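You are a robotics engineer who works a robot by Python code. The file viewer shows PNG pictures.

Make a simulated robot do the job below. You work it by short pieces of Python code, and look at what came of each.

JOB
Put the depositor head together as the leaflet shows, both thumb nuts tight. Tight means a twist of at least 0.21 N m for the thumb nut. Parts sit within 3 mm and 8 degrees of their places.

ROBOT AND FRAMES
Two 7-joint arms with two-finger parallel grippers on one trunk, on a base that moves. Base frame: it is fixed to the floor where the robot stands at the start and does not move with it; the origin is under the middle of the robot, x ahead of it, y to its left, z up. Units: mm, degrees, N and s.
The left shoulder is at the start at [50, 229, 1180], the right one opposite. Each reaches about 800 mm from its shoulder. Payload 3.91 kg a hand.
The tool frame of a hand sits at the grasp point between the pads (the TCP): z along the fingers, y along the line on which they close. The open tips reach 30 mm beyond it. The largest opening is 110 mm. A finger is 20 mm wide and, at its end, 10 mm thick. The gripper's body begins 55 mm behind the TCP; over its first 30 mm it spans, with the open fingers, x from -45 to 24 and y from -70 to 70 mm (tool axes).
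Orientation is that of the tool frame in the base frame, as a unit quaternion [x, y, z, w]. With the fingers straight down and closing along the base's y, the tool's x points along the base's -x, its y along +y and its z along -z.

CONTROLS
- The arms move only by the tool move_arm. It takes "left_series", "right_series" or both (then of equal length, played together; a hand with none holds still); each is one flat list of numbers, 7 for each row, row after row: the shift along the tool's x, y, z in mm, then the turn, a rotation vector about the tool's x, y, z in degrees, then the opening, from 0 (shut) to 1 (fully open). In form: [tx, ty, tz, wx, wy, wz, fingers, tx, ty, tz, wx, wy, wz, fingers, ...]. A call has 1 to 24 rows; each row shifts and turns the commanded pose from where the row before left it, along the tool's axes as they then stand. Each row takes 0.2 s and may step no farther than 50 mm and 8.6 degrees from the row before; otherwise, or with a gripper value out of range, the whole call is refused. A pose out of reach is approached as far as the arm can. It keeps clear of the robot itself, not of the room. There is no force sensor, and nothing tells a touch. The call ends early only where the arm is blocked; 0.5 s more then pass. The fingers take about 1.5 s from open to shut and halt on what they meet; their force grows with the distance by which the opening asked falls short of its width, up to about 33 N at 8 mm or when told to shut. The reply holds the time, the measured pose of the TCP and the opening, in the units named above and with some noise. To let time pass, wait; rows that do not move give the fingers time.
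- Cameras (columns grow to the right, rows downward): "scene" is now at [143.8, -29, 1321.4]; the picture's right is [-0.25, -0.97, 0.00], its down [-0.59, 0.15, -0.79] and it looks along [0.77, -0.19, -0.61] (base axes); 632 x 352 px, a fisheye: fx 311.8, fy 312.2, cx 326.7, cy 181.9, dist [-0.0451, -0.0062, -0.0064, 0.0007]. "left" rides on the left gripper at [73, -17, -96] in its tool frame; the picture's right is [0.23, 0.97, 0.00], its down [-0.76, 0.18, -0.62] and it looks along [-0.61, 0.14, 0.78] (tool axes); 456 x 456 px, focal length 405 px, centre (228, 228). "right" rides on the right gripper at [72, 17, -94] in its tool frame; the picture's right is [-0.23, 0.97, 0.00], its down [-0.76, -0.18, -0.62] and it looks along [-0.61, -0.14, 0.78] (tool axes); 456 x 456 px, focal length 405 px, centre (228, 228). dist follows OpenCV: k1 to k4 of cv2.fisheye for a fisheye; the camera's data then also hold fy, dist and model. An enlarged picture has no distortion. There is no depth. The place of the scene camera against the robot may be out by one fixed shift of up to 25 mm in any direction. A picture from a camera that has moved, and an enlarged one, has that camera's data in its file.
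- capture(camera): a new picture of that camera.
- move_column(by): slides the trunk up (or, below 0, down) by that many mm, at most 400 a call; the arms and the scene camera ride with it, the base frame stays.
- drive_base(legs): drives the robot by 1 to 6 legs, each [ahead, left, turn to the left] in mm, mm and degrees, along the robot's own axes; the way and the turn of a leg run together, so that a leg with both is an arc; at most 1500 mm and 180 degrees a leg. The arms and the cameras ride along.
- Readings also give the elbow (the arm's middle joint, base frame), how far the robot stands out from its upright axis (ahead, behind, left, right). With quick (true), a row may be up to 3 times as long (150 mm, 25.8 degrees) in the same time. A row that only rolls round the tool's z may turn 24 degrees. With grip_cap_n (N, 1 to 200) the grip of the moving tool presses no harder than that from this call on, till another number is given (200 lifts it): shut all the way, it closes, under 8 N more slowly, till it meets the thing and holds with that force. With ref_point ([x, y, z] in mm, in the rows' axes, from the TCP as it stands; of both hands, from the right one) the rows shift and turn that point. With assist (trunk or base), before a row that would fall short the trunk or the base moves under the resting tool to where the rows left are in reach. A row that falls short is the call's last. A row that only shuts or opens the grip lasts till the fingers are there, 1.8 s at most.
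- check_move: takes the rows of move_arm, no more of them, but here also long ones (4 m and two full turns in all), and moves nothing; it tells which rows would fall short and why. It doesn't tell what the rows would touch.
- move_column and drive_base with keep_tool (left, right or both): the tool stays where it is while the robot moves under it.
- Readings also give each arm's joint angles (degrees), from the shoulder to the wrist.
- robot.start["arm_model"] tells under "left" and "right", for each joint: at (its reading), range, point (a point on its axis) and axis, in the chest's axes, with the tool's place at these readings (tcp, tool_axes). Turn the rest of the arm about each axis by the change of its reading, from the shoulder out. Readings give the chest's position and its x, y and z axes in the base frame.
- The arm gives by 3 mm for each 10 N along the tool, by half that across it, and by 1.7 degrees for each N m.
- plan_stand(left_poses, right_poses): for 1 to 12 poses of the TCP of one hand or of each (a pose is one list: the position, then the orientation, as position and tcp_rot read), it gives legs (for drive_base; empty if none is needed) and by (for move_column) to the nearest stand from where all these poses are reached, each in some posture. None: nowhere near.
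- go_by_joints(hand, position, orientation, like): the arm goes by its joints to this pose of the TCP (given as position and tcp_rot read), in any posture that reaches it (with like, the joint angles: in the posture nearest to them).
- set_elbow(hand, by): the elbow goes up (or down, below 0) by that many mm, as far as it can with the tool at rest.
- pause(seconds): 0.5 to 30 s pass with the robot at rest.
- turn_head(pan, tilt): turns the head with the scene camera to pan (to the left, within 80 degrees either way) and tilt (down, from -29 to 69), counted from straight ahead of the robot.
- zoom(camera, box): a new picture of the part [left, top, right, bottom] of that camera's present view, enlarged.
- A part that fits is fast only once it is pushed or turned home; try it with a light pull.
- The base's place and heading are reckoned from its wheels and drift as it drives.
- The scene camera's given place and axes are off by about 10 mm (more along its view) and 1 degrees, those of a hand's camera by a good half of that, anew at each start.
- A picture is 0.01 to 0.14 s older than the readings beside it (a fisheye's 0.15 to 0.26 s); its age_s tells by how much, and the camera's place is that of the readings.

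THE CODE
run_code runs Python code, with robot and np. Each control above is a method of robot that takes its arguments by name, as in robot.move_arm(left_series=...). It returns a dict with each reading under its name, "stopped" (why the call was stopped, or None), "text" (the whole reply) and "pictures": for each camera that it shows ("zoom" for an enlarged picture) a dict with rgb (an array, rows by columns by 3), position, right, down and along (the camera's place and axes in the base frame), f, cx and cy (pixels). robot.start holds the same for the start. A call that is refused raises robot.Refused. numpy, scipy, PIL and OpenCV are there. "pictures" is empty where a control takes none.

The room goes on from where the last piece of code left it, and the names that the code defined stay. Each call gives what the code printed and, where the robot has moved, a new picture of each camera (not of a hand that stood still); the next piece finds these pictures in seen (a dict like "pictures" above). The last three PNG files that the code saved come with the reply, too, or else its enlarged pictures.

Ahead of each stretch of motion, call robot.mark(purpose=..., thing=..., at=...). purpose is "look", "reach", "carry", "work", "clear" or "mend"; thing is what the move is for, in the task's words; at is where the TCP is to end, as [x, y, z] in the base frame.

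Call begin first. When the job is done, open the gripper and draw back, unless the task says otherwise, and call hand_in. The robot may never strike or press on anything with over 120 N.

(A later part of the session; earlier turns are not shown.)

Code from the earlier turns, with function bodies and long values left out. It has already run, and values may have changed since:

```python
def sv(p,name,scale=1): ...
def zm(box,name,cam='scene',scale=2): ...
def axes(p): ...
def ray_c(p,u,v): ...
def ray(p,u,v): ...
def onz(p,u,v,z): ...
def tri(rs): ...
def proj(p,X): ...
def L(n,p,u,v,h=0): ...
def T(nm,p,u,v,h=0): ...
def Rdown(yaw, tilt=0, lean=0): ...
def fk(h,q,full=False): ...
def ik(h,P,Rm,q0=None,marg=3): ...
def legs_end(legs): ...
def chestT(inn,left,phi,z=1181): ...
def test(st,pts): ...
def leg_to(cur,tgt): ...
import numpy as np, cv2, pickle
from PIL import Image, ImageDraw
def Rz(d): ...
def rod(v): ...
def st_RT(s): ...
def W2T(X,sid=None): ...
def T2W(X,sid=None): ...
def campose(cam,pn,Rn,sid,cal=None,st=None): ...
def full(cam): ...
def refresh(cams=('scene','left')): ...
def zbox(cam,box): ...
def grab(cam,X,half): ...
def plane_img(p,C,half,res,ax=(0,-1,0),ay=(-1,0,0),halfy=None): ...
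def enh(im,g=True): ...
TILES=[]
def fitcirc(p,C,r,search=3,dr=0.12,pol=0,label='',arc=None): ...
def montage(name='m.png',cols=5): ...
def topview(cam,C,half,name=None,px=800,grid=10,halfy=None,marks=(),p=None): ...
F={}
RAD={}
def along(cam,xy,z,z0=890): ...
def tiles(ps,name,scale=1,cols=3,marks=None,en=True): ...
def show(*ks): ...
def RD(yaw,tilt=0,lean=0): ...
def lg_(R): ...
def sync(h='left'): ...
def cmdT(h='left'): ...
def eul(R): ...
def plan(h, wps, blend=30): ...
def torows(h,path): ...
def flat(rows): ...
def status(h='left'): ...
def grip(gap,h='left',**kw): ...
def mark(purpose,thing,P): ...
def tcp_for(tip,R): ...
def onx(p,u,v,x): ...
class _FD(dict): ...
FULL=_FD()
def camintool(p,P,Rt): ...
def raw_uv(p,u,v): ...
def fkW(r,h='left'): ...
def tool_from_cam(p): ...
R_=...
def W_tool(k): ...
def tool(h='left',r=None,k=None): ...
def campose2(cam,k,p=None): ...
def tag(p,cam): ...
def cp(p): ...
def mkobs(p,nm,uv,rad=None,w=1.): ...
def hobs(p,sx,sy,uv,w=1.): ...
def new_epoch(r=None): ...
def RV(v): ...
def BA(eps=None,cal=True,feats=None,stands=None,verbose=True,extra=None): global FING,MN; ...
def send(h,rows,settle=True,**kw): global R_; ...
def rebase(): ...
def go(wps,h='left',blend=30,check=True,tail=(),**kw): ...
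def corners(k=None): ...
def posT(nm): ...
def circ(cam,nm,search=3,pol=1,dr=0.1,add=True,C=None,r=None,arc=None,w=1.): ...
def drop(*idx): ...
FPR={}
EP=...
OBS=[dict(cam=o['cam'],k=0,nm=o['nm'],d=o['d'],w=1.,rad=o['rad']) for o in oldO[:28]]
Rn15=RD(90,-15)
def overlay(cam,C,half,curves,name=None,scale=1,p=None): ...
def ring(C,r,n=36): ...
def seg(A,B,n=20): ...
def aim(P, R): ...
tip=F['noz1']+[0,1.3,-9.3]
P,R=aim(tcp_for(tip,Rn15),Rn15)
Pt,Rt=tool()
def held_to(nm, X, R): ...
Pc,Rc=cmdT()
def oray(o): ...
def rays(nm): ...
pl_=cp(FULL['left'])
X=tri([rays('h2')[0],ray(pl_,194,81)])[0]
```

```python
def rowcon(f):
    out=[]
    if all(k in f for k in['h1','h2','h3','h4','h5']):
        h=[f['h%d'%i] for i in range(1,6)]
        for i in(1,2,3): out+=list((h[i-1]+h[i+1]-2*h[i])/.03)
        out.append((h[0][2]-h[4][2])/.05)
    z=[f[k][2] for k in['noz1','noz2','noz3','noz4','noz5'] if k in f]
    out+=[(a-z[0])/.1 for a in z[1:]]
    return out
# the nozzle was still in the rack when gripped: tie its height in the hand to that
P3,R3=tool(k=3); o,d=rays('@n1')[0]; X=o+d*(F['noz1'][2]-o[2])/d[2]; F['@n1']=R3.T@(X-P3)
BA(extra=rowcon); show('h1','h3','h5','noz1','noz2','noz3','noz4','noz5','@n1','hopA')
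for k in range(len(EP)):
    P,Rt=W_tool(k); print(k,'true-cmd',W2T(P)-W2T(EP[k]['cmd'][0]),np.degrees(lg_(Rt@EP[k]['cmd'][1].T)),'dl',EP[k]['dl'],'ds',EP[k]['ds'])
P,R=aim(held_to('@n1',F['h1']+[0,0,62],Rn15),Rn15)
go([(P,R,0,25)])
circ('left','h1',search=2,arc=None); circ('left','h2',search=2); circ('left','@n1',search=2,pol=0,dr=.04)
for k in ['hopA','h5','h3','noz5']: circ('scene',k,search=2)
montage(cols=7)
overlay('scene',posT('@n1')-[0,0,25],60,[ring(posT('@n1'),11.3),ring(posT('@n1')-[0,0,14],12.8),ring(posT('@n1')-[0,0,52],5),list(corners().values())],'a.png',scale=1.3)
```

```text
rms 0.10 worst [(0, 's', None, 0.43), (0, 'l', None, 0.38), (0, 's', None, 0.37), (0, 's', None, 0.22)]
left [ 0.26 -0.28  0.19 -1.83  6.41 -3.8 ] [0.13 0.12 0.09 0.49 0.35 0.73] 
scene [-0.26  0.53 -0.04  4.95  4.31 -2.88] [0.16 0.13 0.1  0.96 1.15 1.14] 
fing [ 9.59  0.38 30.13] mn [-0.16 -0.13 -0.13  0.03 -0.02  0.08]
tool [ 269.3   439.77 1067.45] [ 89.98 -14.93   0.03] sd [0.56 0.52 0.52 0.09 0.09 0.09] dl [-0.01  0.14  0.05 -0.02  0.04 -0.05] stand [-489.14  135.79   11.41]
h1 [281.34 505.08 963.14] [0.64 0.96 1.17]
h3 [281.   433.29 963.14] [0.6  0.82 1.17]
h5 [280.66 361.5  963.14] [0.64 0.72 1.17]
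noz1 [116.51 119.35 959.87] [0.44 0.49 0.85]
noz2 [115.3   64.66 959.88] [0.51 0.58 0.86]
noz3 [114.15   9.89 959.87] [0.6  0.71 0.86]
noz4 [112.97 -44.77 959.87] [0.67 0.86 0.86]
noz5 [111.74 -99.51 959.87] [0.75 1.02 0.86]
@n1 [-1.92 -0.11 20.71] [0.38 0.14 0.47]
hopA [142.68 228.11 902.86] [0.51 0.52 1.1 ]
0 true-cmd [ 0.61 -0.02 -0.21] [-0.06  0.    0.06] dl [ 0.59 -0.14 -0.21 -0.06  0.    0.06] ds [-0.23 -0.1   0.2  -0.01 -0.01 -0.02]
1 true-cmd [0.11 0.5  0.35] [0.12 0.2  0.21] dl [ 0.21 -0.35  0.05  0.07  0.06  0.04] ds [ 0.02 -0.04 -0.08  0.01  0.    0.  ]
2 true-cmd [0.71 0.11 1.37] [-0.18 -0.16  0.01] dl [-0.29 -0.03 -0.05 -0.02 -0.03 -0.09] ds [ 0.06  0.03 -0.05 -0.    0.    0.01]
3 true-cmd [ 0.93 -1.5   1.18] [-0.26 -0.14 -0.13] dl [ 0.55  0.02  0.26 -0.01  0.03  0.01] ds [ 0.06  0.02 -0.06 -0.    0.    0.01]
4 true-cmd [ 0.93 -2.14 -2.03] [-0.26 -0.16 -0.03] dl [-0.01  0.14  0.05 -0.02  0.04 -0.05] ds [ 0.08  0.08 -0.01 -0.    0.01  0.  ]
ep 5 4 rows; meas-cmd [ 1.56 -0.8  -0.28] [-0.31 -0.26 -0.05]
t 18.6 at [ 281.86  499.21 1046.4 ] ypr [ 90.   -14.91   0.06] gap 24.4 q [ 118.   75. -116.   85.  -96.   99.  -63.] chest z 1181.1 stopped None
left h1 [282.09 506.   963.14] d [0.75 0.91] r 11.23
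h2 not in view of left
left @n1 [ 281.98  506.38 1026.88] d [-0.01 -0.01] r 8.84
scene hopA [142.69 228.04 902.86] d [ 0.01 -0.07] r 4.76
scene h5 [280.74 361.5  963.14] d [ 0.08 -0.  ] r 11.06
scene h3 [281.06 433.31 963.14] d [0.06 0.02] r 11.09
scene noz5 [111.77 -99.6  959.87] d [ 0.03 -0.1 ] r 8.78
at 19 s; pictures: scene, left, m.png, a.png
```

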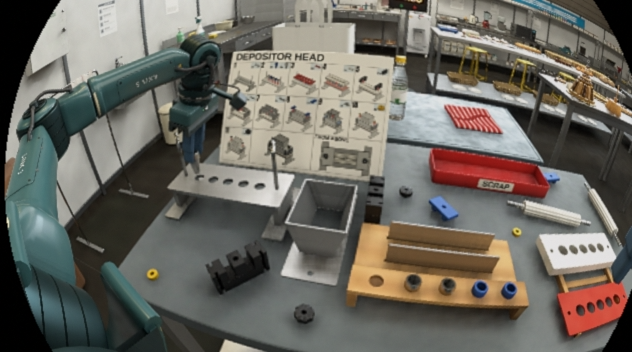

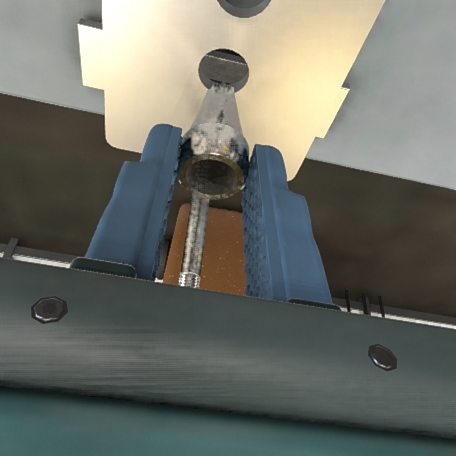

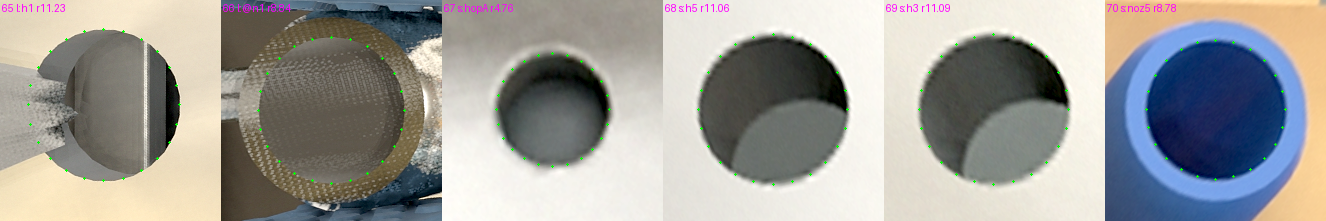

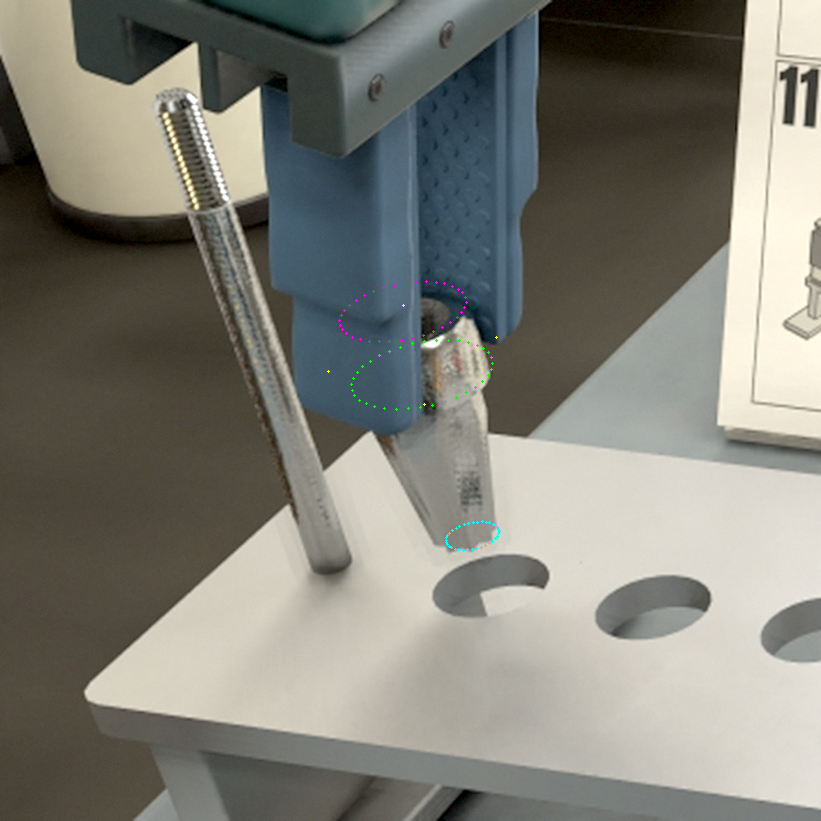

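```python
pz=overlay('scene',posT('@n1')-[0,0,8],26,[ring(posT('@n1'),11.3),ring(posT('@n1')-[0,0,14],12.8),ring(posT('@n1'),8.9),list(corners().values())],'a.png',scale=1.6)
print(proj(cp(pz),np.array(list(corners().values())))*1.6, corners().keys(), pz['f'])
overlay('left',posT('@n1')-[0,0,20],35,[ring(posT('@n1'),11.3),ring(posT('@n1')-[0,0,14],12.8),ring(posT('@n1')-[0,0,52],5),list(corners().values())],'b.png',scale=1.6);
```

```text
[[528.09 474.29]
 [641.99 513.49]
 [435.61 555.18]
 [553.41 595.72]] dict_keys([(-1, -1), (1, -1), (-1, 1), (1, 1)]) 2357.7
at 19 s; pictures: a.png, b.png
```

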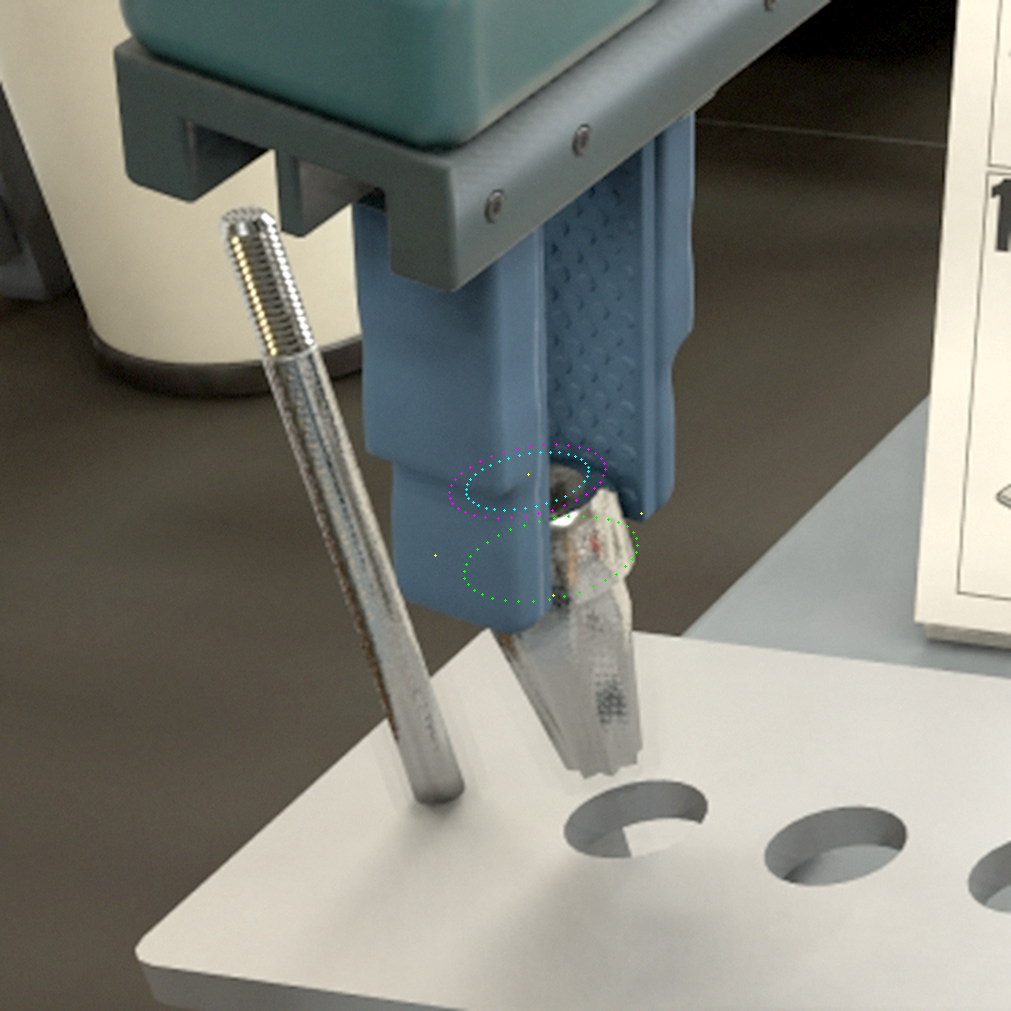

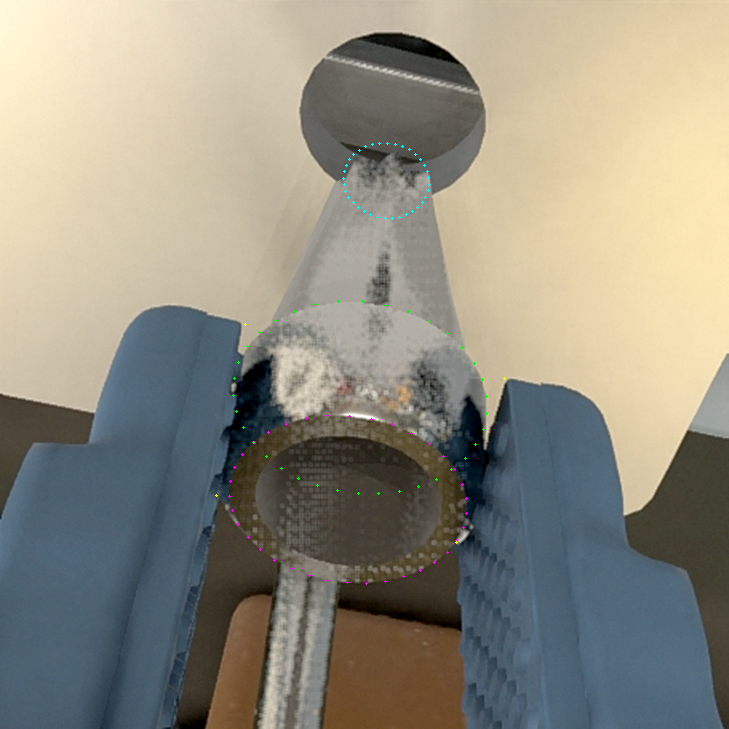

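```python
hobs(pz,1,-1,(637/1.6,521/1.6))
BA(extra=rowcon,verbose=False); show('h1','@n1'); print(posT('@n1'))
P,R=aim(held_to('@n1',F['h1']+[0,0,13.6],Rn15),Rn15)
go([(P+[0,0,8],R,0,20),(P,R,0,5)],blend=0)
circ('left','@n1',search=2,pol=0,dr=.04); circ('left','h2',search=2)
for k in ['hopA','h5','h3']: circ('scene',k,search=2)
TILES.clear()
BA(extra=rowcon,verbose=False); print(posT('@n1')-F['h1'])
overlay('scene',posT('@n1')-[0,0,8],26,[ring(F['h1']+[0,0,14],11.3),ring(F['h1'],12.8),list(corners().values())]);
overlay('left',posT('@n1')-[0,0,8],26,[ring(F['h1']+[0,0,14],11.3),ring(F['h1'],12.8)],scale=1.38); montage('a.png')
```

```text
rms 0.11 worst [(5, 's', None, 0.53), (0, 'l', None, 0.43), (0, 's', None, 0.41), (0, 's', None, 0.35)]
tool [ 281.37  499.02 1046.02] [ 90.04 -14.9    0.06] sd [0.44 0.45 0.48 0.09 0.09 0.09] dl [-0.16 -0.27 -0.48 -0.06  0.01  0.  ] stand [-489.14  135.79   11.41]
h1 [281.69 504.93 963.91] [0.45 0.6  0.79]
@n1 [-1.93 -0.09 20.71] [0.38 0.14 0.46]
[ 281.48  506.2  1026.5 ]
ep 6 5 rows; meas-cmd [1.02 0.2  0.88] [-0.53 -0.37 -0.17]
t 20.4 at [281.55 498.91 998.56] ypr [ 89.86 -14.81   0.1 ] gap 24.4 q [ 112.   75. -117.   86.  -97.   92.  -61.] chest z 1181.1 stopped None
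left @n1 [283.61 507.59 979.03] d [1.91 1.53] r 8.94
left h2 [281.67 470.49 963.91] d [0.21 1.48] r 11.20
scene hopA [142.77 228.15 903.21] d [-0.07  0.05] r 4.76
scene h5 [280.71 361.33 963.91] d [-0.05  0.09] r 11.07
scene h3 [281.17 433.12 963.91] d [-0.06  0.04] r 11.10
rms 0.27 worst [(6, 'l', '@n1', 2.19), (5, 's', None, 0.59), (0, 's', None, 0.42), (0, 'l', None, 0.41)]
tool [281.37 498.21 998.2 ] [ 89.89 -14.8    0.11] sd [0.37 0.42 0.52 0.09 0.09 0.09] dl [-0.32 -0.66 -0.4  -0.07  0.03  0.01] stand [-489.14  135.79   11.41]
[-0.24 -0.03 14.61]
at 20 s; pictures: scene, left, a.png
```

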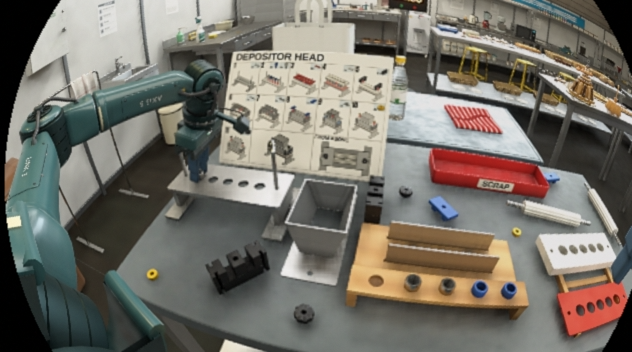

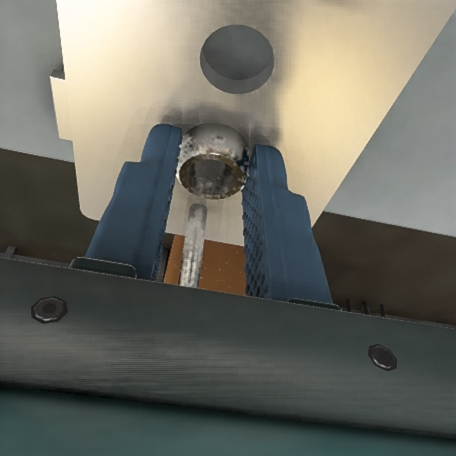

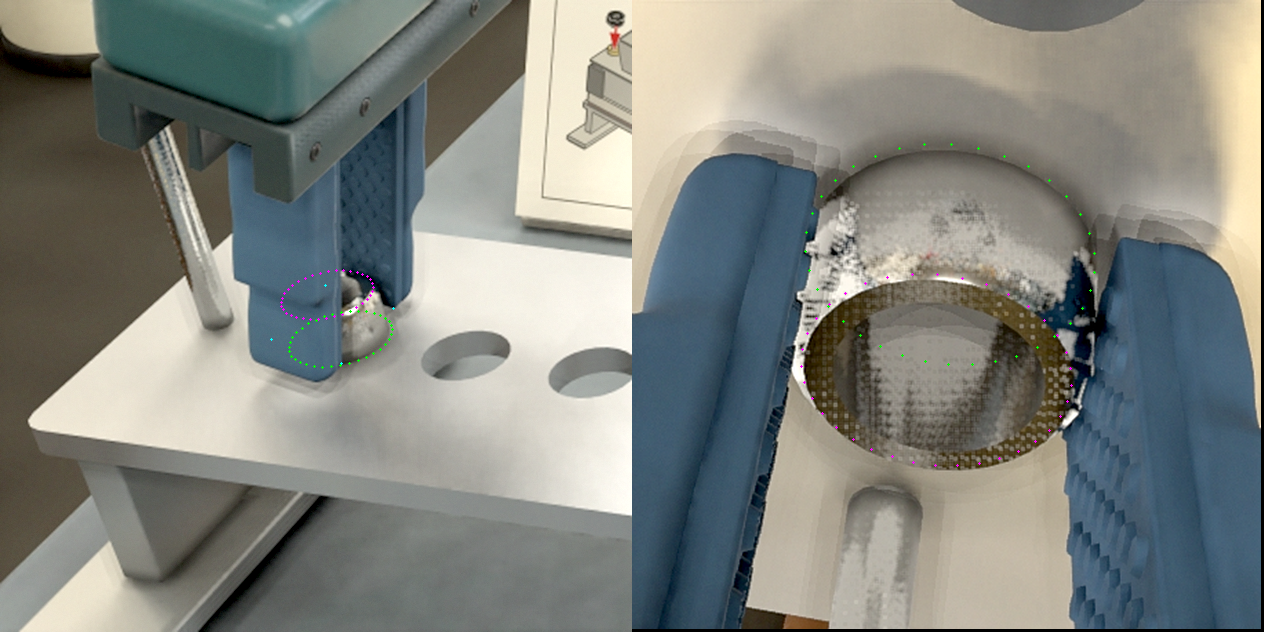

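```python
drop([i for i,o in enumerate(OBS) if o['nm']=='@n1'][-1])
BA(extra=rowcon,verbose=False)
OFF=np.array([0.9,-0.5,1.0]); OFFR=np.array([-.25,-.17,-.05])
def pre(P,R): return np.array(P,float)-OFF, RV(-OFFR)@R
def leave_and_pick(nm,Rg,thing,dx=0):
    Pc,Rc=cmdT()
    mark('clear','nozzle in the stand',Pc+[0,0,45])
    send('left',[[0]*6+[42/110]],settle=False)
    P,R=pre(tcp_for(F[nm]+[0,dx,-9.3],Rg),Rg)
    mark('reach',thing,P)
    go([(Pc+[0,0,50],None,44,30),([225,min(Pc[1]-40,350),1062],None,46),(P+[0,0,62],R,48),(P+[0,0,14],R,44,28),(P,R,40,10)],blend=35,tail=[0])
    Pt,Rt=tool(); k='@'+nm; F[k]=Rt.T@(F[nm]-Pt); RAD[k]=8.9; FPR[k]=[.7,.7,.5]
    X=circ('left',k,search=2.2,pol=0,dr=.03); F[k]=Rt.T@(X-Pt); print(k,F[k])
Rn0=RD(90,0)
leave_and_pick('noz4',Rn0,'first blue nozzle')
overlay('scene',F['h1']+[0,0,8],26,[ring(F['h1']+[0,0,14],11.3),ring(F['h1'],12.8)]); montage('a.png')
```

```text
rms 0.12 worst [(5, 's', None, 0.59), (0, 's', None, 0.42), (0, 'l', None, 0.42), (0, 's', None, 0.33)]
tool [281.38 498.22 998.21] [ 89.89 -14.8    0.11] sd [0.37 0.42 0.52 0.09 0.09 0.09] dl [-0.31 -0.65 -0.39 -0.07  0.03  0.01] stand [-489.14  135.79   11.41]
ep 8 20 rows; meas-cmd [ 2.07 -0.1   0.97] [ 0.03 -0.04 -0.04]
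t 26.4 at [114.   -44.55 980.83] ypr [90.01 -0.28 -0.13] gap 24.6 q [ 101.    8. -106.   85.  -78.   77.    4.] chest z 1181.4 stopped None
left @noz4 [114.04 -46.6  960.16] d [ 1.22 -1.65] r 8.85
@noz4 [ 2.15 -0.09 20.66]
at 26 s; pictures: scene, left, a.png
```

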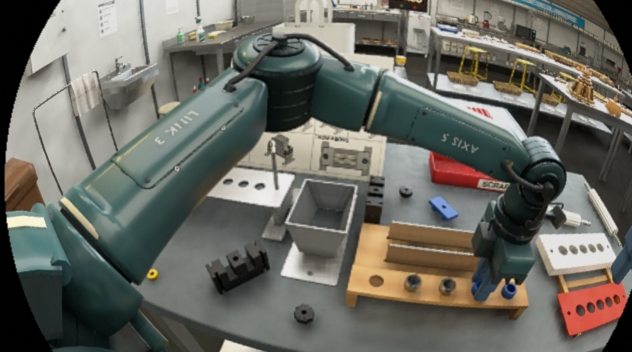

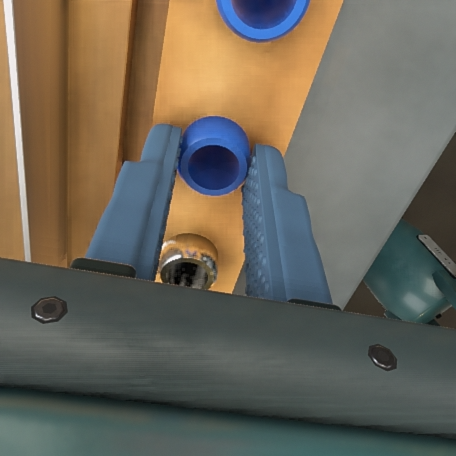

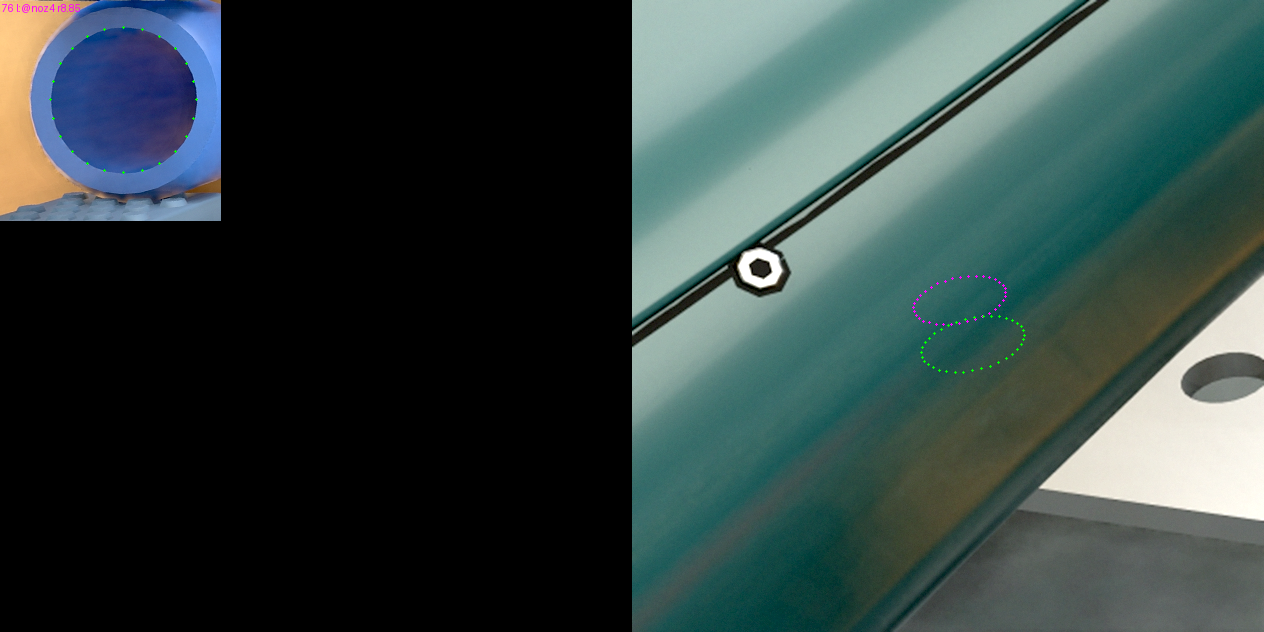

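```python
def scene_pin(ks):
    n=len(TILES)
    for k in ks:
        C=F[k]; p=grab('scene',C,RAD[k]*1.3+5)
        Cn,rr,uv=fitcirc(p,C,RAD[k],2,.06,1,'s:'+k)
        if np.linalg.norm(Cn-C)<1.2 and abs(rr/RAD[k]-1)<.04: OBS.append(mkobs(p,k,uv))
        else: print('scene',k,'rejected',(Cn-C).round(1))
    del TILES[n:]
def local(feats=(),**kw): BA(eps=[len(EP)-1],cal=False,feats=list(feats),stands=[],**kw)
RAD.update(hopA=4.76,nut1=4.25,noz5=8.8,noz3=8.85,noz2=8.85,blk1=4.7,blk2=4.72,sp1=4.5)
for k in['h1','h2','h3','h4','h5']: RAD[k]=11.15
def carry_noz(k,hole,Rg,thing,nb=()):
    Pc,Rc=cmdT(); P,R=pre(held_to(k,F[hole]+[0,0,62],Rg),Rg)
    mark('carry',thing,P-[0,0,48])
    go([(Pc+[0,0,78],None,0,35),([225,min(300,P[1]-60),1085],None),(P+[-12,-8,14],R),(P,R,0,18)],blend=35)
    X=circ('left',k,search=1.5,pol=0,dr=.03)
    for h in (hole,)+tuple(nb): circ('left',h,search=3,dr=.04)
    scene_pin(['hopA','nut1','h5']); local(); print('held-hole',posT(k)-F[hole])
carry_noz('@noz4','h2',Rn0,'first blue nozzle')
overlay('scene',posT('@noz4')-[0,0,25],45,[ring(posT('@noz4'),11.3),ring(posT('@noz4')-[0,0,14],12.8),ring(posT('@noz4')-[0,0,52],4),ring(F['h1']+[0,0,14],11.3),ring(F['h1'],12.8)],'a.png'); montage()
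```

```text
ep 9 17 rows; meas-cmd [ 0.43 -0.22 -0.49] [ 0.05 -0.02 -0.09]
t 30.7 at [ 281.03  471.76 1045.35] ypr [89.96 -0.3  -0.15] gap 24.6 q [ 115.   77. -110.   83.  -85.   95.  -65.] chest z 1177.7 stopped None
left @noz4 [ 281.06  469.71 1024.68] d [-0.   -0.01] r 8.86
left h2 [280.82 468.83 964.18] d [-0.77 -0.51] r 11.15
rms 0.01 worst [(9, 'l', 'h2', 0.02), (9, 's', 'hopA', 0.01), (9, 's', 'nut1', 0.01), (9, 'l', '@noz4', 0.01)]
tool [ 281.75  472.18 1045.5 ] [90.   -0.31 -0.13] sd [0.14 0.24 0.52 0.08 0.08 0.08] dl [ 1.4   0.35  0.2  -0.08  0.02  0.04] stand [-489.14  135.79   11.41]
held-hole [ 0.2   0.81 60.65]
at 31 s; pictures: scene, left, a.png, m.png
```

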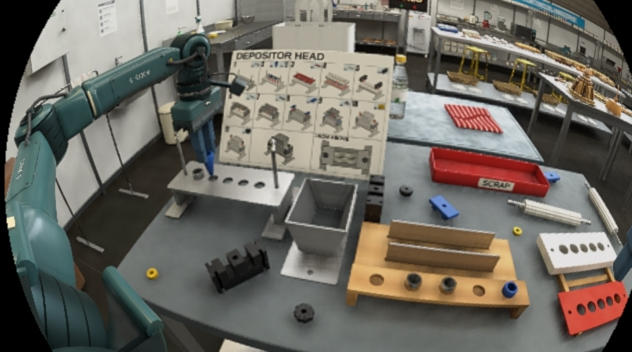

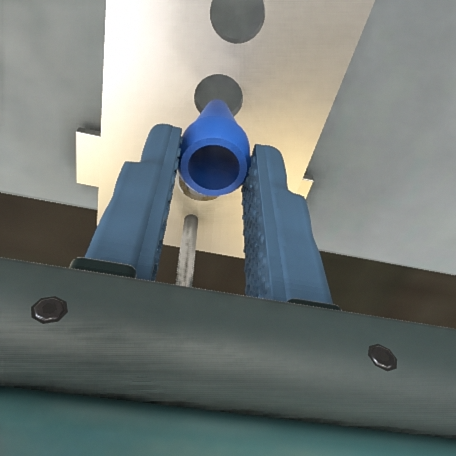

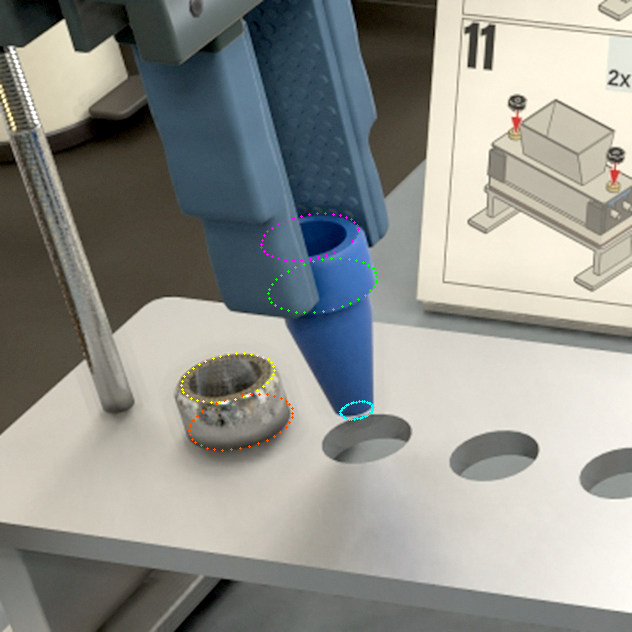

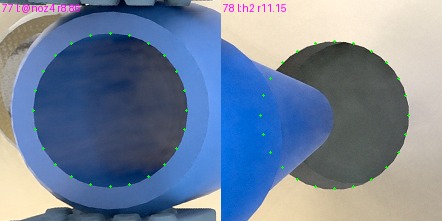

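```python
def insert_noz(k,hole,Rg,nb=()):
    P,R=aim(held_to(k,F[hole]+[0,0,12.9],Rg),Rg)
    go([(P+[0,0,8],R,0,20),(P,R,0,5)],blend=0)
    for h in nb: circ('left',h,search=3,dr=.04)
    circ('left',k,search=1.5,pol=0,dr=.03)
    local(); print('held-hole',posT(k)-F[hole]); TILES.clear()
    overlay('scene',F[hole]+[0,0,8],26,[ring(F[hole]+[0,0,14],11.3),ring(F[hole],12.8)],'a.png')
insert_noz('@noz4','h2',Rn0,['h3'])
```

```text
ep 10 5 rows; meas-cmd [ 0.9  -0.42  1.58] [-0.03 -0.04  0.03]
t 32.4 at [281.25 470.87 999.65] ypr [90.08  0.1  -0.01] gap 24.6 q [ 109.   78. -111.   84.  -86.   88.  -64.] chest z 1177.7 stopped None
left h3 [281.55 433.68 964.18] d [0.19 0.3 ] r 11.17
left @noz4 [281.33 468.66 979.  ] d [-0.01 -0.02] r 8.85
rms 0.02 worst [(10, 'l', '@noz4', 0.02), (10, 'l', 'h3', 0.01)]
tool [281.04 470.58 999.64] [90.1  0.1  0. ] sd [0.11 0.17 0.54 0.08 0.08 0.08] dl [-0.41 -0.08 -0.06 -0.1   0.02 -0.02] stand [-489.14  135.79   11.41]
held-hole [-0.45 -0.94 14.81]
at 32 s; pictures: scene, left, a.png
```

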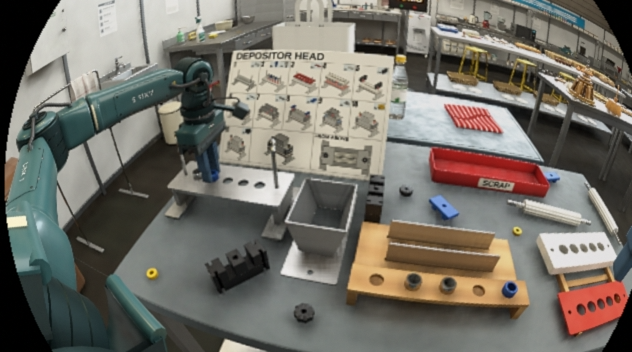

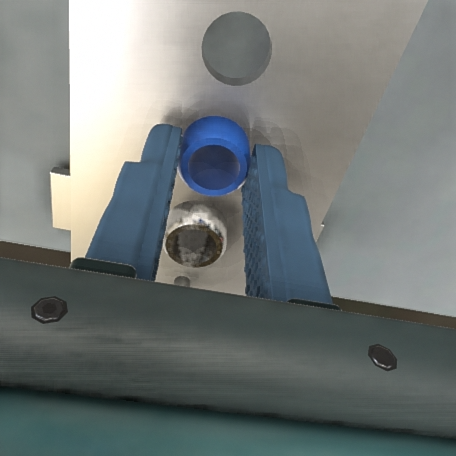

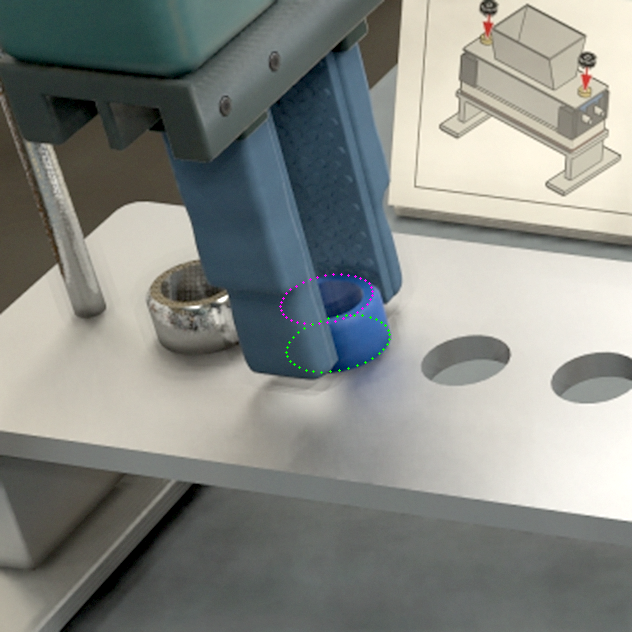

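```python
OFFR=np.array([-.1,-.08,0]); OFF=np.array([1.,-.3,.9])
Rp8=RD(90,8)
leave_and_pick('noz2',Rp8,'second steel nozzle',dx=-.7)
assert 23.5<R_['left_finger_gap']<25.5
carry_noz('@noz2','h3',Rp8,'second steel nozzle',nb=['h4'])
overlay('scene',posT('@noz2')-[0,0,25],45,[ring(posT('@noz2'),11.3),ring(posT('@noz2')-[0,0,14],12.8),ring(posT('@noz2')-[0,0,52],5),ring(F['h2']+[0,0,14],11.3),ring(F['h2'],12.8)],'a.png'); montage()
```

```text
ep 12 17 rows; meas-cmd [0.16 0.11 0.3 ] [0.08 0.04 0.17]
t 37.8 at [114.5   68.45 979.97] ypr [90.19  7.82 -0.12] gap 24.5 q [ 102.   34. -106.  111.  -84.   70.    6.] chest z 1179.1 stopped None
left @noz2 [114.6   63.37 960.16] d [-0.73 -1.18] r 8.83
@noz2 [ 2.33 -0.13 20.32]
ep 13 13 rows; meas-cmd [ 2.32 -0.97 -1.14] [0.08 0.03 0.16]
t 41.4 at [ 282.55  437.84 1043.93] ypr [90.18  7.82 -0.11] gap 24.5 q [ 106.   77. -101.   83.  -80.   92.  -63.] chest z 1181.2 stopped None
left @noz2 [ 282.66  432.77 1024.12] d [ 0.01 -0.  ] r 8.86
left h3 [281.66 432.66 964.18] d [ 0.3  -0.73] r 11.14
left h4 [281.39 396.9  964.18] d [ 0.26 -0.53] r 11.13
rms 0.03 worst [(13, 'l', 'h3', 0.06), (13, 'l', 'h4', 0.04), (13, 's', 'hopA', 0.03), (13, 's', 'h5', 0.02)]
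tool [ 282.3   438.31 1044.43] [90.22  7.78 -0.12] sd [0.13 0.15 0.44 0.08 0.08 0.08] dl [ 0.04  0.64 -0.27 -0.03 -0.01  0.03] stand [-489.14  135.79   11.41]
held-hole [ 1.05 -0.13 60.43]
at 41 s; pictures: scene, left, a.png, m.png
```

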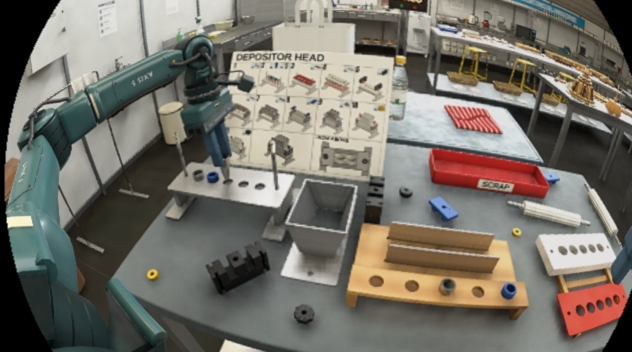

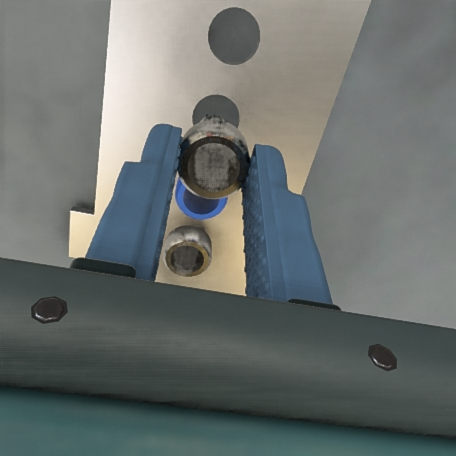

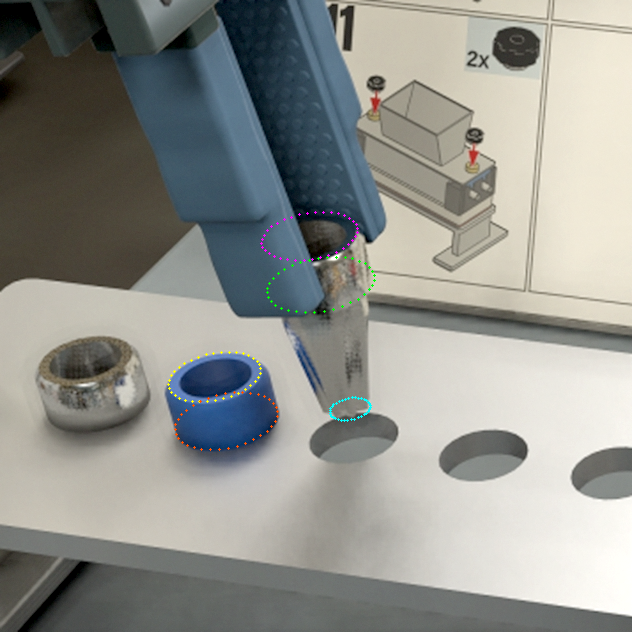

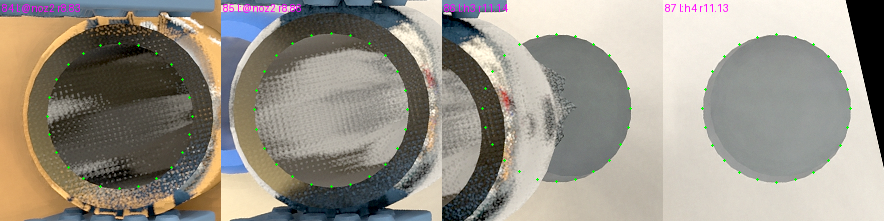

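```python
insert_noz('@noz2','h3',Rp8,['h4'])
d=posT('@noz2')-F['h3']; assert d[2]<15.6 and np.hypot(*d[:2])<1.6
leave_and_pick('noz5',Rp8,'second blue nozzle',dx=-2)
assert 23.5<R_['left_finger_gap']<25.5
carry_noz('@noz5','h4',Rp8,'second blue nozzle',nb=['h5'])
overlay('scene',posT('@noz5')-[0,0,25],45,[ring(posT('@noz5'),11.3),ring(posT('@noz5')-[0,0,14],12.8),ring(posT('@noz5')-[0,0,52],4),ring(F['h3']+[0,0,14],11.3),ring(F['h3'],12.8)],'a.png'); montage()
```

```text
ep 14 5 rows; meas-cmd [ 1.05 -1.31  1.81] [-0.2  -0.13 -0.13]
t 43.0 at [280.21 437.71 999.33] ypr [89.65  8.32  0.18] gap 24.5 q [ 101.   78. -103.   85.  -80.   85.  -64.] chest z 1181.2 stopped None
left h4 [280.71 397.12 964.18] d [-0.42 -0.31] r 11.16
left @noz2 [280.39 432.45 979.56] d [ 0.02 -0.01] r 8.84
rms 0.02 worst [(14, 'l', '@noz2', 0.02), (14, 'l', 'h4', 0.01)]
tool [280.58 437.99 999.33] [89.7   8.3   0.18] sd [0.12 0.12 0.55 0.08 0.08 0.08] dl [0.59 0.17 0.43 0.   0.02 0.1 ] stand [-489.14  135.79   11.41]
held-hole [-0.61 -0.63 15.38]
ep 16 20 rows; meas-cmd [1.67 0.71 0.48] [ 0.05  0.04 -0.17]
t 49.1 at [112.18 -96.52 980.15] ypr [89.85  7.85 -0.13] gap 24.6 q [  99.    4. -104.   79.  -79.   71.    3.] chest z 1178.9 stopped None
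left @noz5 [ 112.23 -101.57  960.16] d [ 0.72 -1.86] r 8.85
@noz5 [ 2.27 -0.11 20.49]
ep 17 16 rows; meas-cmd [ 0.92 -2.   -1.44] [-0.04 -0.03 -0.15]
t 53.4 at [ 280.94  400.83 1043.81] ypr [89.85  7.94 -0.05] gap 24.6 q [ 111.   74. -107.   86.  -78.   90.  -58.] chest z 1178.0 stopped None
left @noz5 [ 281.01  395.74 1023.83] d [-0.01 -0.01] r 8.85
left h4 [281.2  396.42 964.18] d [ 0.08 -1.  ] r 11.13
left h5 [280.93 360.66 964.18] d [ 0.04 -0.82] r 11.13
rms 0.03 worst [(17, 'l', 'h4', 0.06), (17, 'l', 'h5', 0.04), (17, 's', 'hopA', 0.02), (17, 'l', '@noz5', 0.01)]
tool [ 280.89  401.59 1044.29] [89.89  7.91 -0.05] sd [0.13 0.15 0.44 0.08 0.08 0.08] dl [-0.    0.93  0.59 -0.08  0.05  0.02] stand [-489.14  135.79   11.41]
held-hole [-0.15 -0.9  60.13]
at 53 s; pictures: scene, left, a.png, m.png
```

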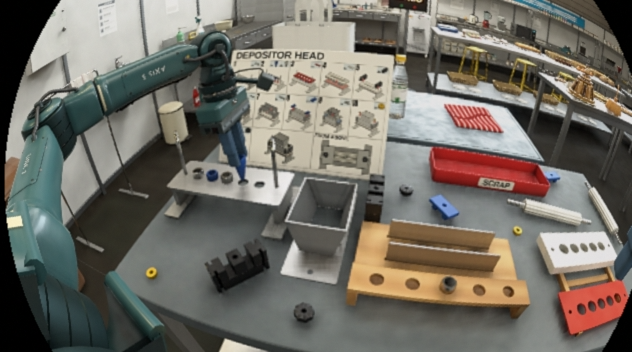

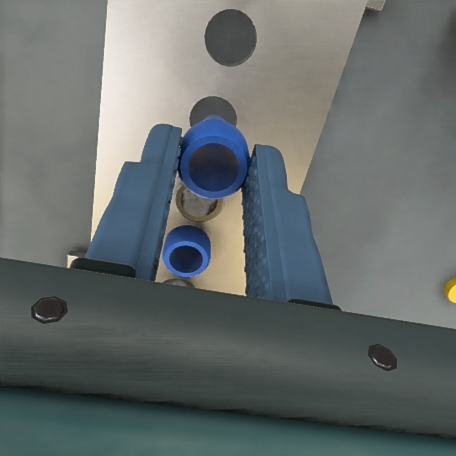

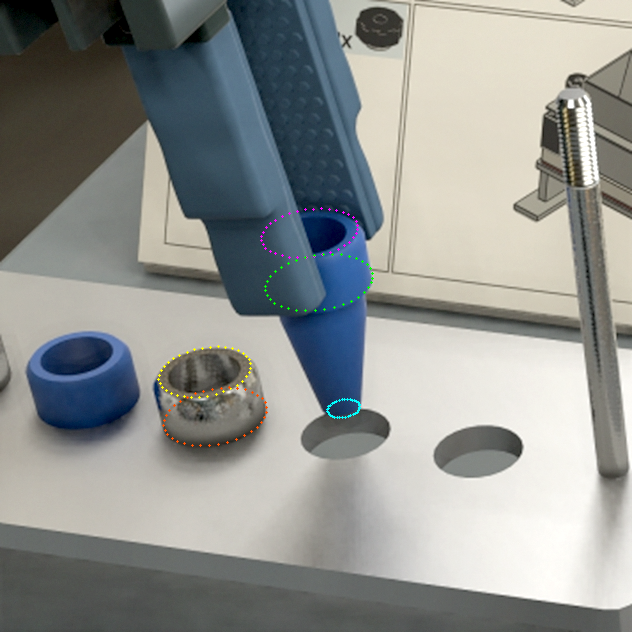

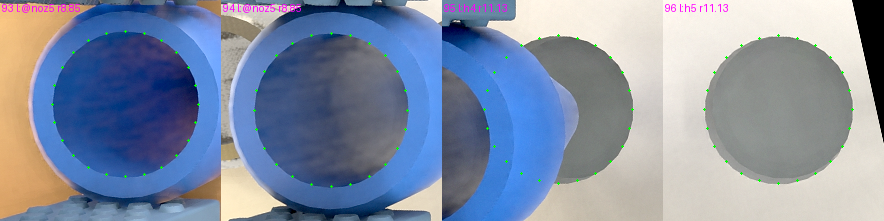

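```python
def aim(P,R):
    Pt,Rt=tool(); Pc,Rc=cmdT()
    return np.array(P,float)+(Pc-Pt), RV(-OFFR)@R
OFFR=np.array([-.06,-.05,0])
insert_noz('@noz5','h4',Rp8,['h5'])
d=posT('@noz5')-F['h4']; assert d[2]<15.8 and np.hypot(*d[:2])<1.6
leave_and_pick('noz3',Rp8,'third steel nozzle',dx=-2)
assert 23.5<R_['left_finger_gap']<25.5
def carry_noz(k,hole,Rg,thing,nb=()):
    Pc,Rc=cmdT(); P,R=pre(held_to(k,F[hole]+[0,0,62],Rg),Rg)
    mark('carry',thing,P-[0,0,48])
    go([(Pc+[0,0,78],None,0,35),([215,290,1085],None),([235,372,1075],None),(P+[-8,2,14],R),(P,R,0,18)],blend=30)
    X=circ('left',k,search=1.5,pol=0,dr=.03)
    for h in (hole,)+tuple(nb): circ('left',h,search=3,dr=.04)
    scene_pin(['hopA','nut1','blk1']); local(); print('held-hole',posT(k)-F[hole])
carry_noz('@noz3','h5',Rp8,'third steel nozzle')
overlay('scene',posT('@noz3')-[0,0,0],65,[ring(posT('@noz3'),11.3),ring(posT('@noz3')-[0,0,14],12.8),ring(posT('@noz3')-[0,0,52],4),ring(F['h4']+[0,0,14],11.3),ring(F['h4'],12.8)],'a.png'); montage()
```

```text
ep 18 5 rows; meas-cmd [ 0.78 -1.58  1.28] [-0.19 -0.11 -0.07]
t 55.1 at [280.92 402.18 999.3 ] ypr [89.92  8.13  0.06] gap 24.6 q [ 106.   74. -108.   87.  -79.   83.  -59.] chest z 1176.8 stopped None
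left h5 [281.02 360.81 964.18] d [ 0.13 -0.67] r 11.18
left @noz5 [281.04 397.02 979.33] d [-0.01 -0.01] r 8.85
rms 0.01 worst [(18, 'l', 'h5', 0.01), (18, 'l', '@noz5', 0.01)]
tool [280.78 402.8  999.45] [89.96  8.09  0.06] sd [0.12 0.12 0.55 0.08 0.08 0.08] dl [ 0.12  0.83 -0.55 -0.02  0.02  0.03] stand [-489.14  135.79   11.41]
held-hole [-0.22  0.24 15.3 ]
ep 20 17 rows; meas-cmd [ 0.49  0.87 -0.23] [-0.09 -0.1   0.02]
t 60.6 at [113.58  13.1  979.44] ypr [90.01  8.03  0.05] gap 24.3 q [ 101.   24. -105.  103.  -83.   69.    7.] chest z 1179.1 stopped None
left @noz3 [113.7    8.57 960.16] d [-0.39 -1.18] r 8.86
@noz3 [ 1.8  -0.11 19.72]
ep 21 14 rows; meas-cmd [-1.08  0.23 -0.24] [-0.09 -0.08  0.02]
t 64.4 at [ 278.71  366.53 1044.32] ypr [90.01  8.03  0.03] gap 24.3 q [ 108.   71. -103.   89.  -78.   89.  -52.] chest z 1178.2 stopped None
left @noz3 [ 278.84  362.01 1025.04] d [0.01 0.01] r 8.88
left h5 [280.81 361.58 964.18] d [-0.09  0.11] r 11.15
rms 0.01 worst [(21, 'l', '@noz3', 0.01), (21, 's', 'blk1', 0.01), (21, 's', 'nut1', 0.01), (21, 'l', 'h5', 0.01)]
tool [ 278.8   366.43 1044.32] [90.05  8.03  0.03] sd [0.14 0.2  0.53 0.08 0.08 0.08] dl [ 0.29 -0.73 -0.18 -0.12  0.05  0.03] stand [-489.14  135.79   11.41]
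held-hole [-1.98  0.42 60.87]
at 64 s; pictures: scene, left, a.png, m.png
```

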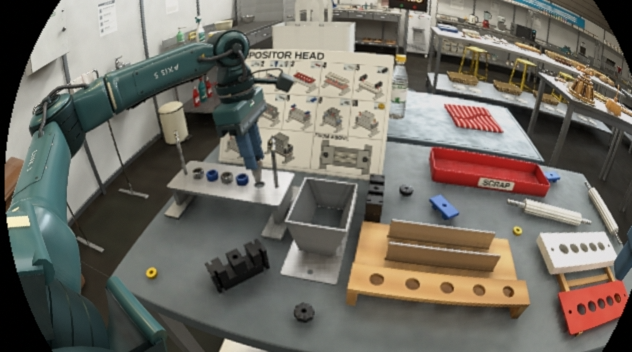

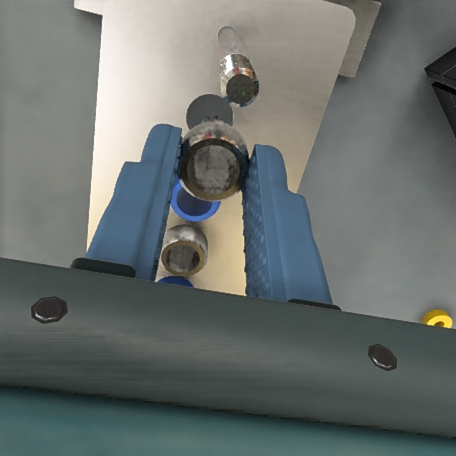

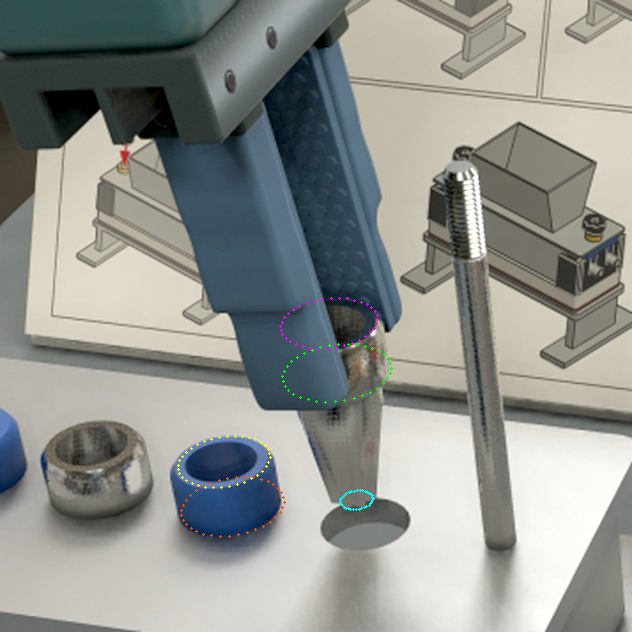

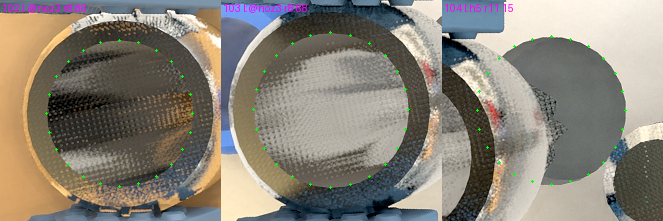

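```python
ax=(F['h1']-F['h5'])/np.linalg.norm(F['h1']-F['h5'])
X,_=tri([ray(cp(FULL['left']),241,89),ray(cp(FULL['scene']),273,139)]); print(X,_)
F['sR']=F['h3']-108*ax+[0,0,105]; F['sL']=F['h3']+108*ax+[0,0,105]; RAD['sR']=RAD['sL']=3.0
def stud_curves(k): return [ring(F[k],3,18),ring(F[k]-[0,0,1.2],4,18),ring([F[k][0],F[k][1],F['h3'][2]],4,18)]
pR=overlay('left',F['sR'],9,stud_curves('sR'))
for k in('sR','sL'):
    p=grab('scene',F[k]-[0,0,5],10); uv=proj(cp(p),F[k])[0]
    im=Image.fromarray(p['rgb'].astype(np.uint8)).crop((int(uv[0])-57,int(uv[1])-40,int(uv[0])+57,int(uv[1])+74)).resize((456,456),Image.BICUBIC); D=ImageDraw.Draw(im)
    for c,col in zip(stud_curves(k)[:2],[(255,0,255),(0,255,0)]):
        for u,v in (proj(cp(p),c)-[int(uv[0])-57,int(uv[1])-40])*4: D.ellipse([u-1.5,v-1.5,u+1.5,v+1.5],fill=col)
    TILES.append(im)
montage('a.png')
```

```text
[ 280.88  324.69 1068.83] [0.9, 0.9]
at 64 s; pictures: a.png
```

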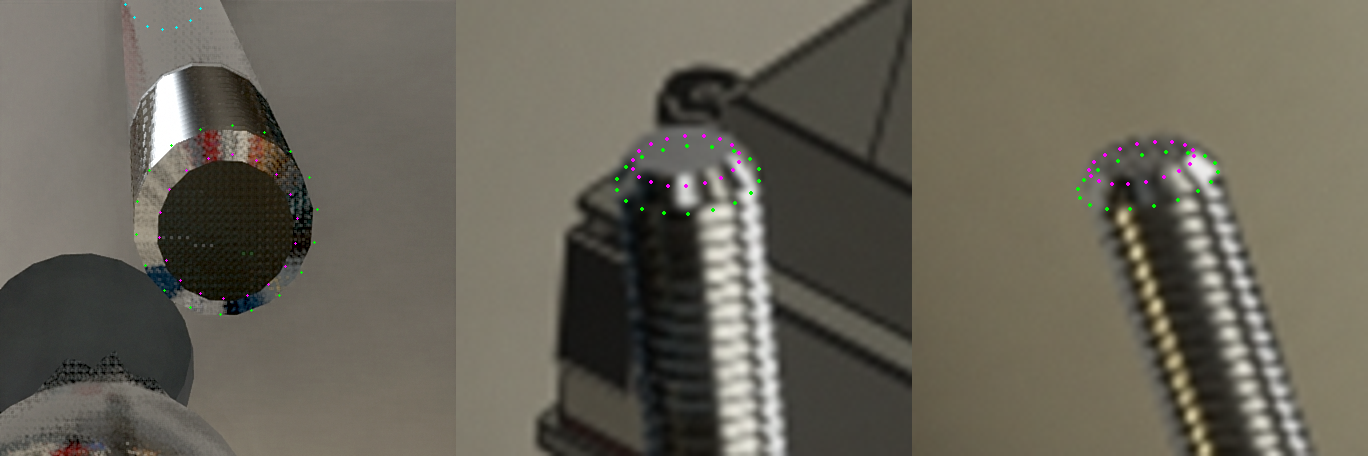

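```python
circ('left','sR',search=1,dr=.08,pol=0)
for k,(u,v) in dict(sR=(684-456,153),sL=(1146-912,158)).items():
    p=grab('scene',F[k]-[0,0,5],10); uv=proj(cp(p),F[k])[0]
    OBS.append(mkobs(p,k,(int(uv[0])-57+u/4,int(uv[1])-40+v/4)))
insert_noz('@noz3','h5',Rp8)
```

```text
left sR [ 280.74  325.57 1069.18] d [0.07 0.18] r 2.95
ep 22 5 rows; meas-cmd [-0.63 -0.64  1.93] [-0.12 -0.05  0.03]
t 66.0 at [281.15 365.23 998.52] ypr [90.03  8.06 -0.  ] gap 24.3 q [ 103.   70. -106.   89.  -79.   82.  -53.] chest z 1179.4 stopped None
left @noz3 [281.26 360.71 979.25] d [-0.    0.02] r 8.87
rms 0.02 worst [(22, 'l', '@noz3', 0.02)]
tool [281.14 365.31 998.59] [90.07  8.04  0.01] sd [0.56 0.56 0.55 0.08 0.08 0.08] dl [-0.04  0.11 -0.21 -0.06 -0.02  0.05] stand [-489.14  135.79   11.41]
held-hole [ 0.36 -0.7  15.13]
at 66 s; pictures: scene, left, a.png
```

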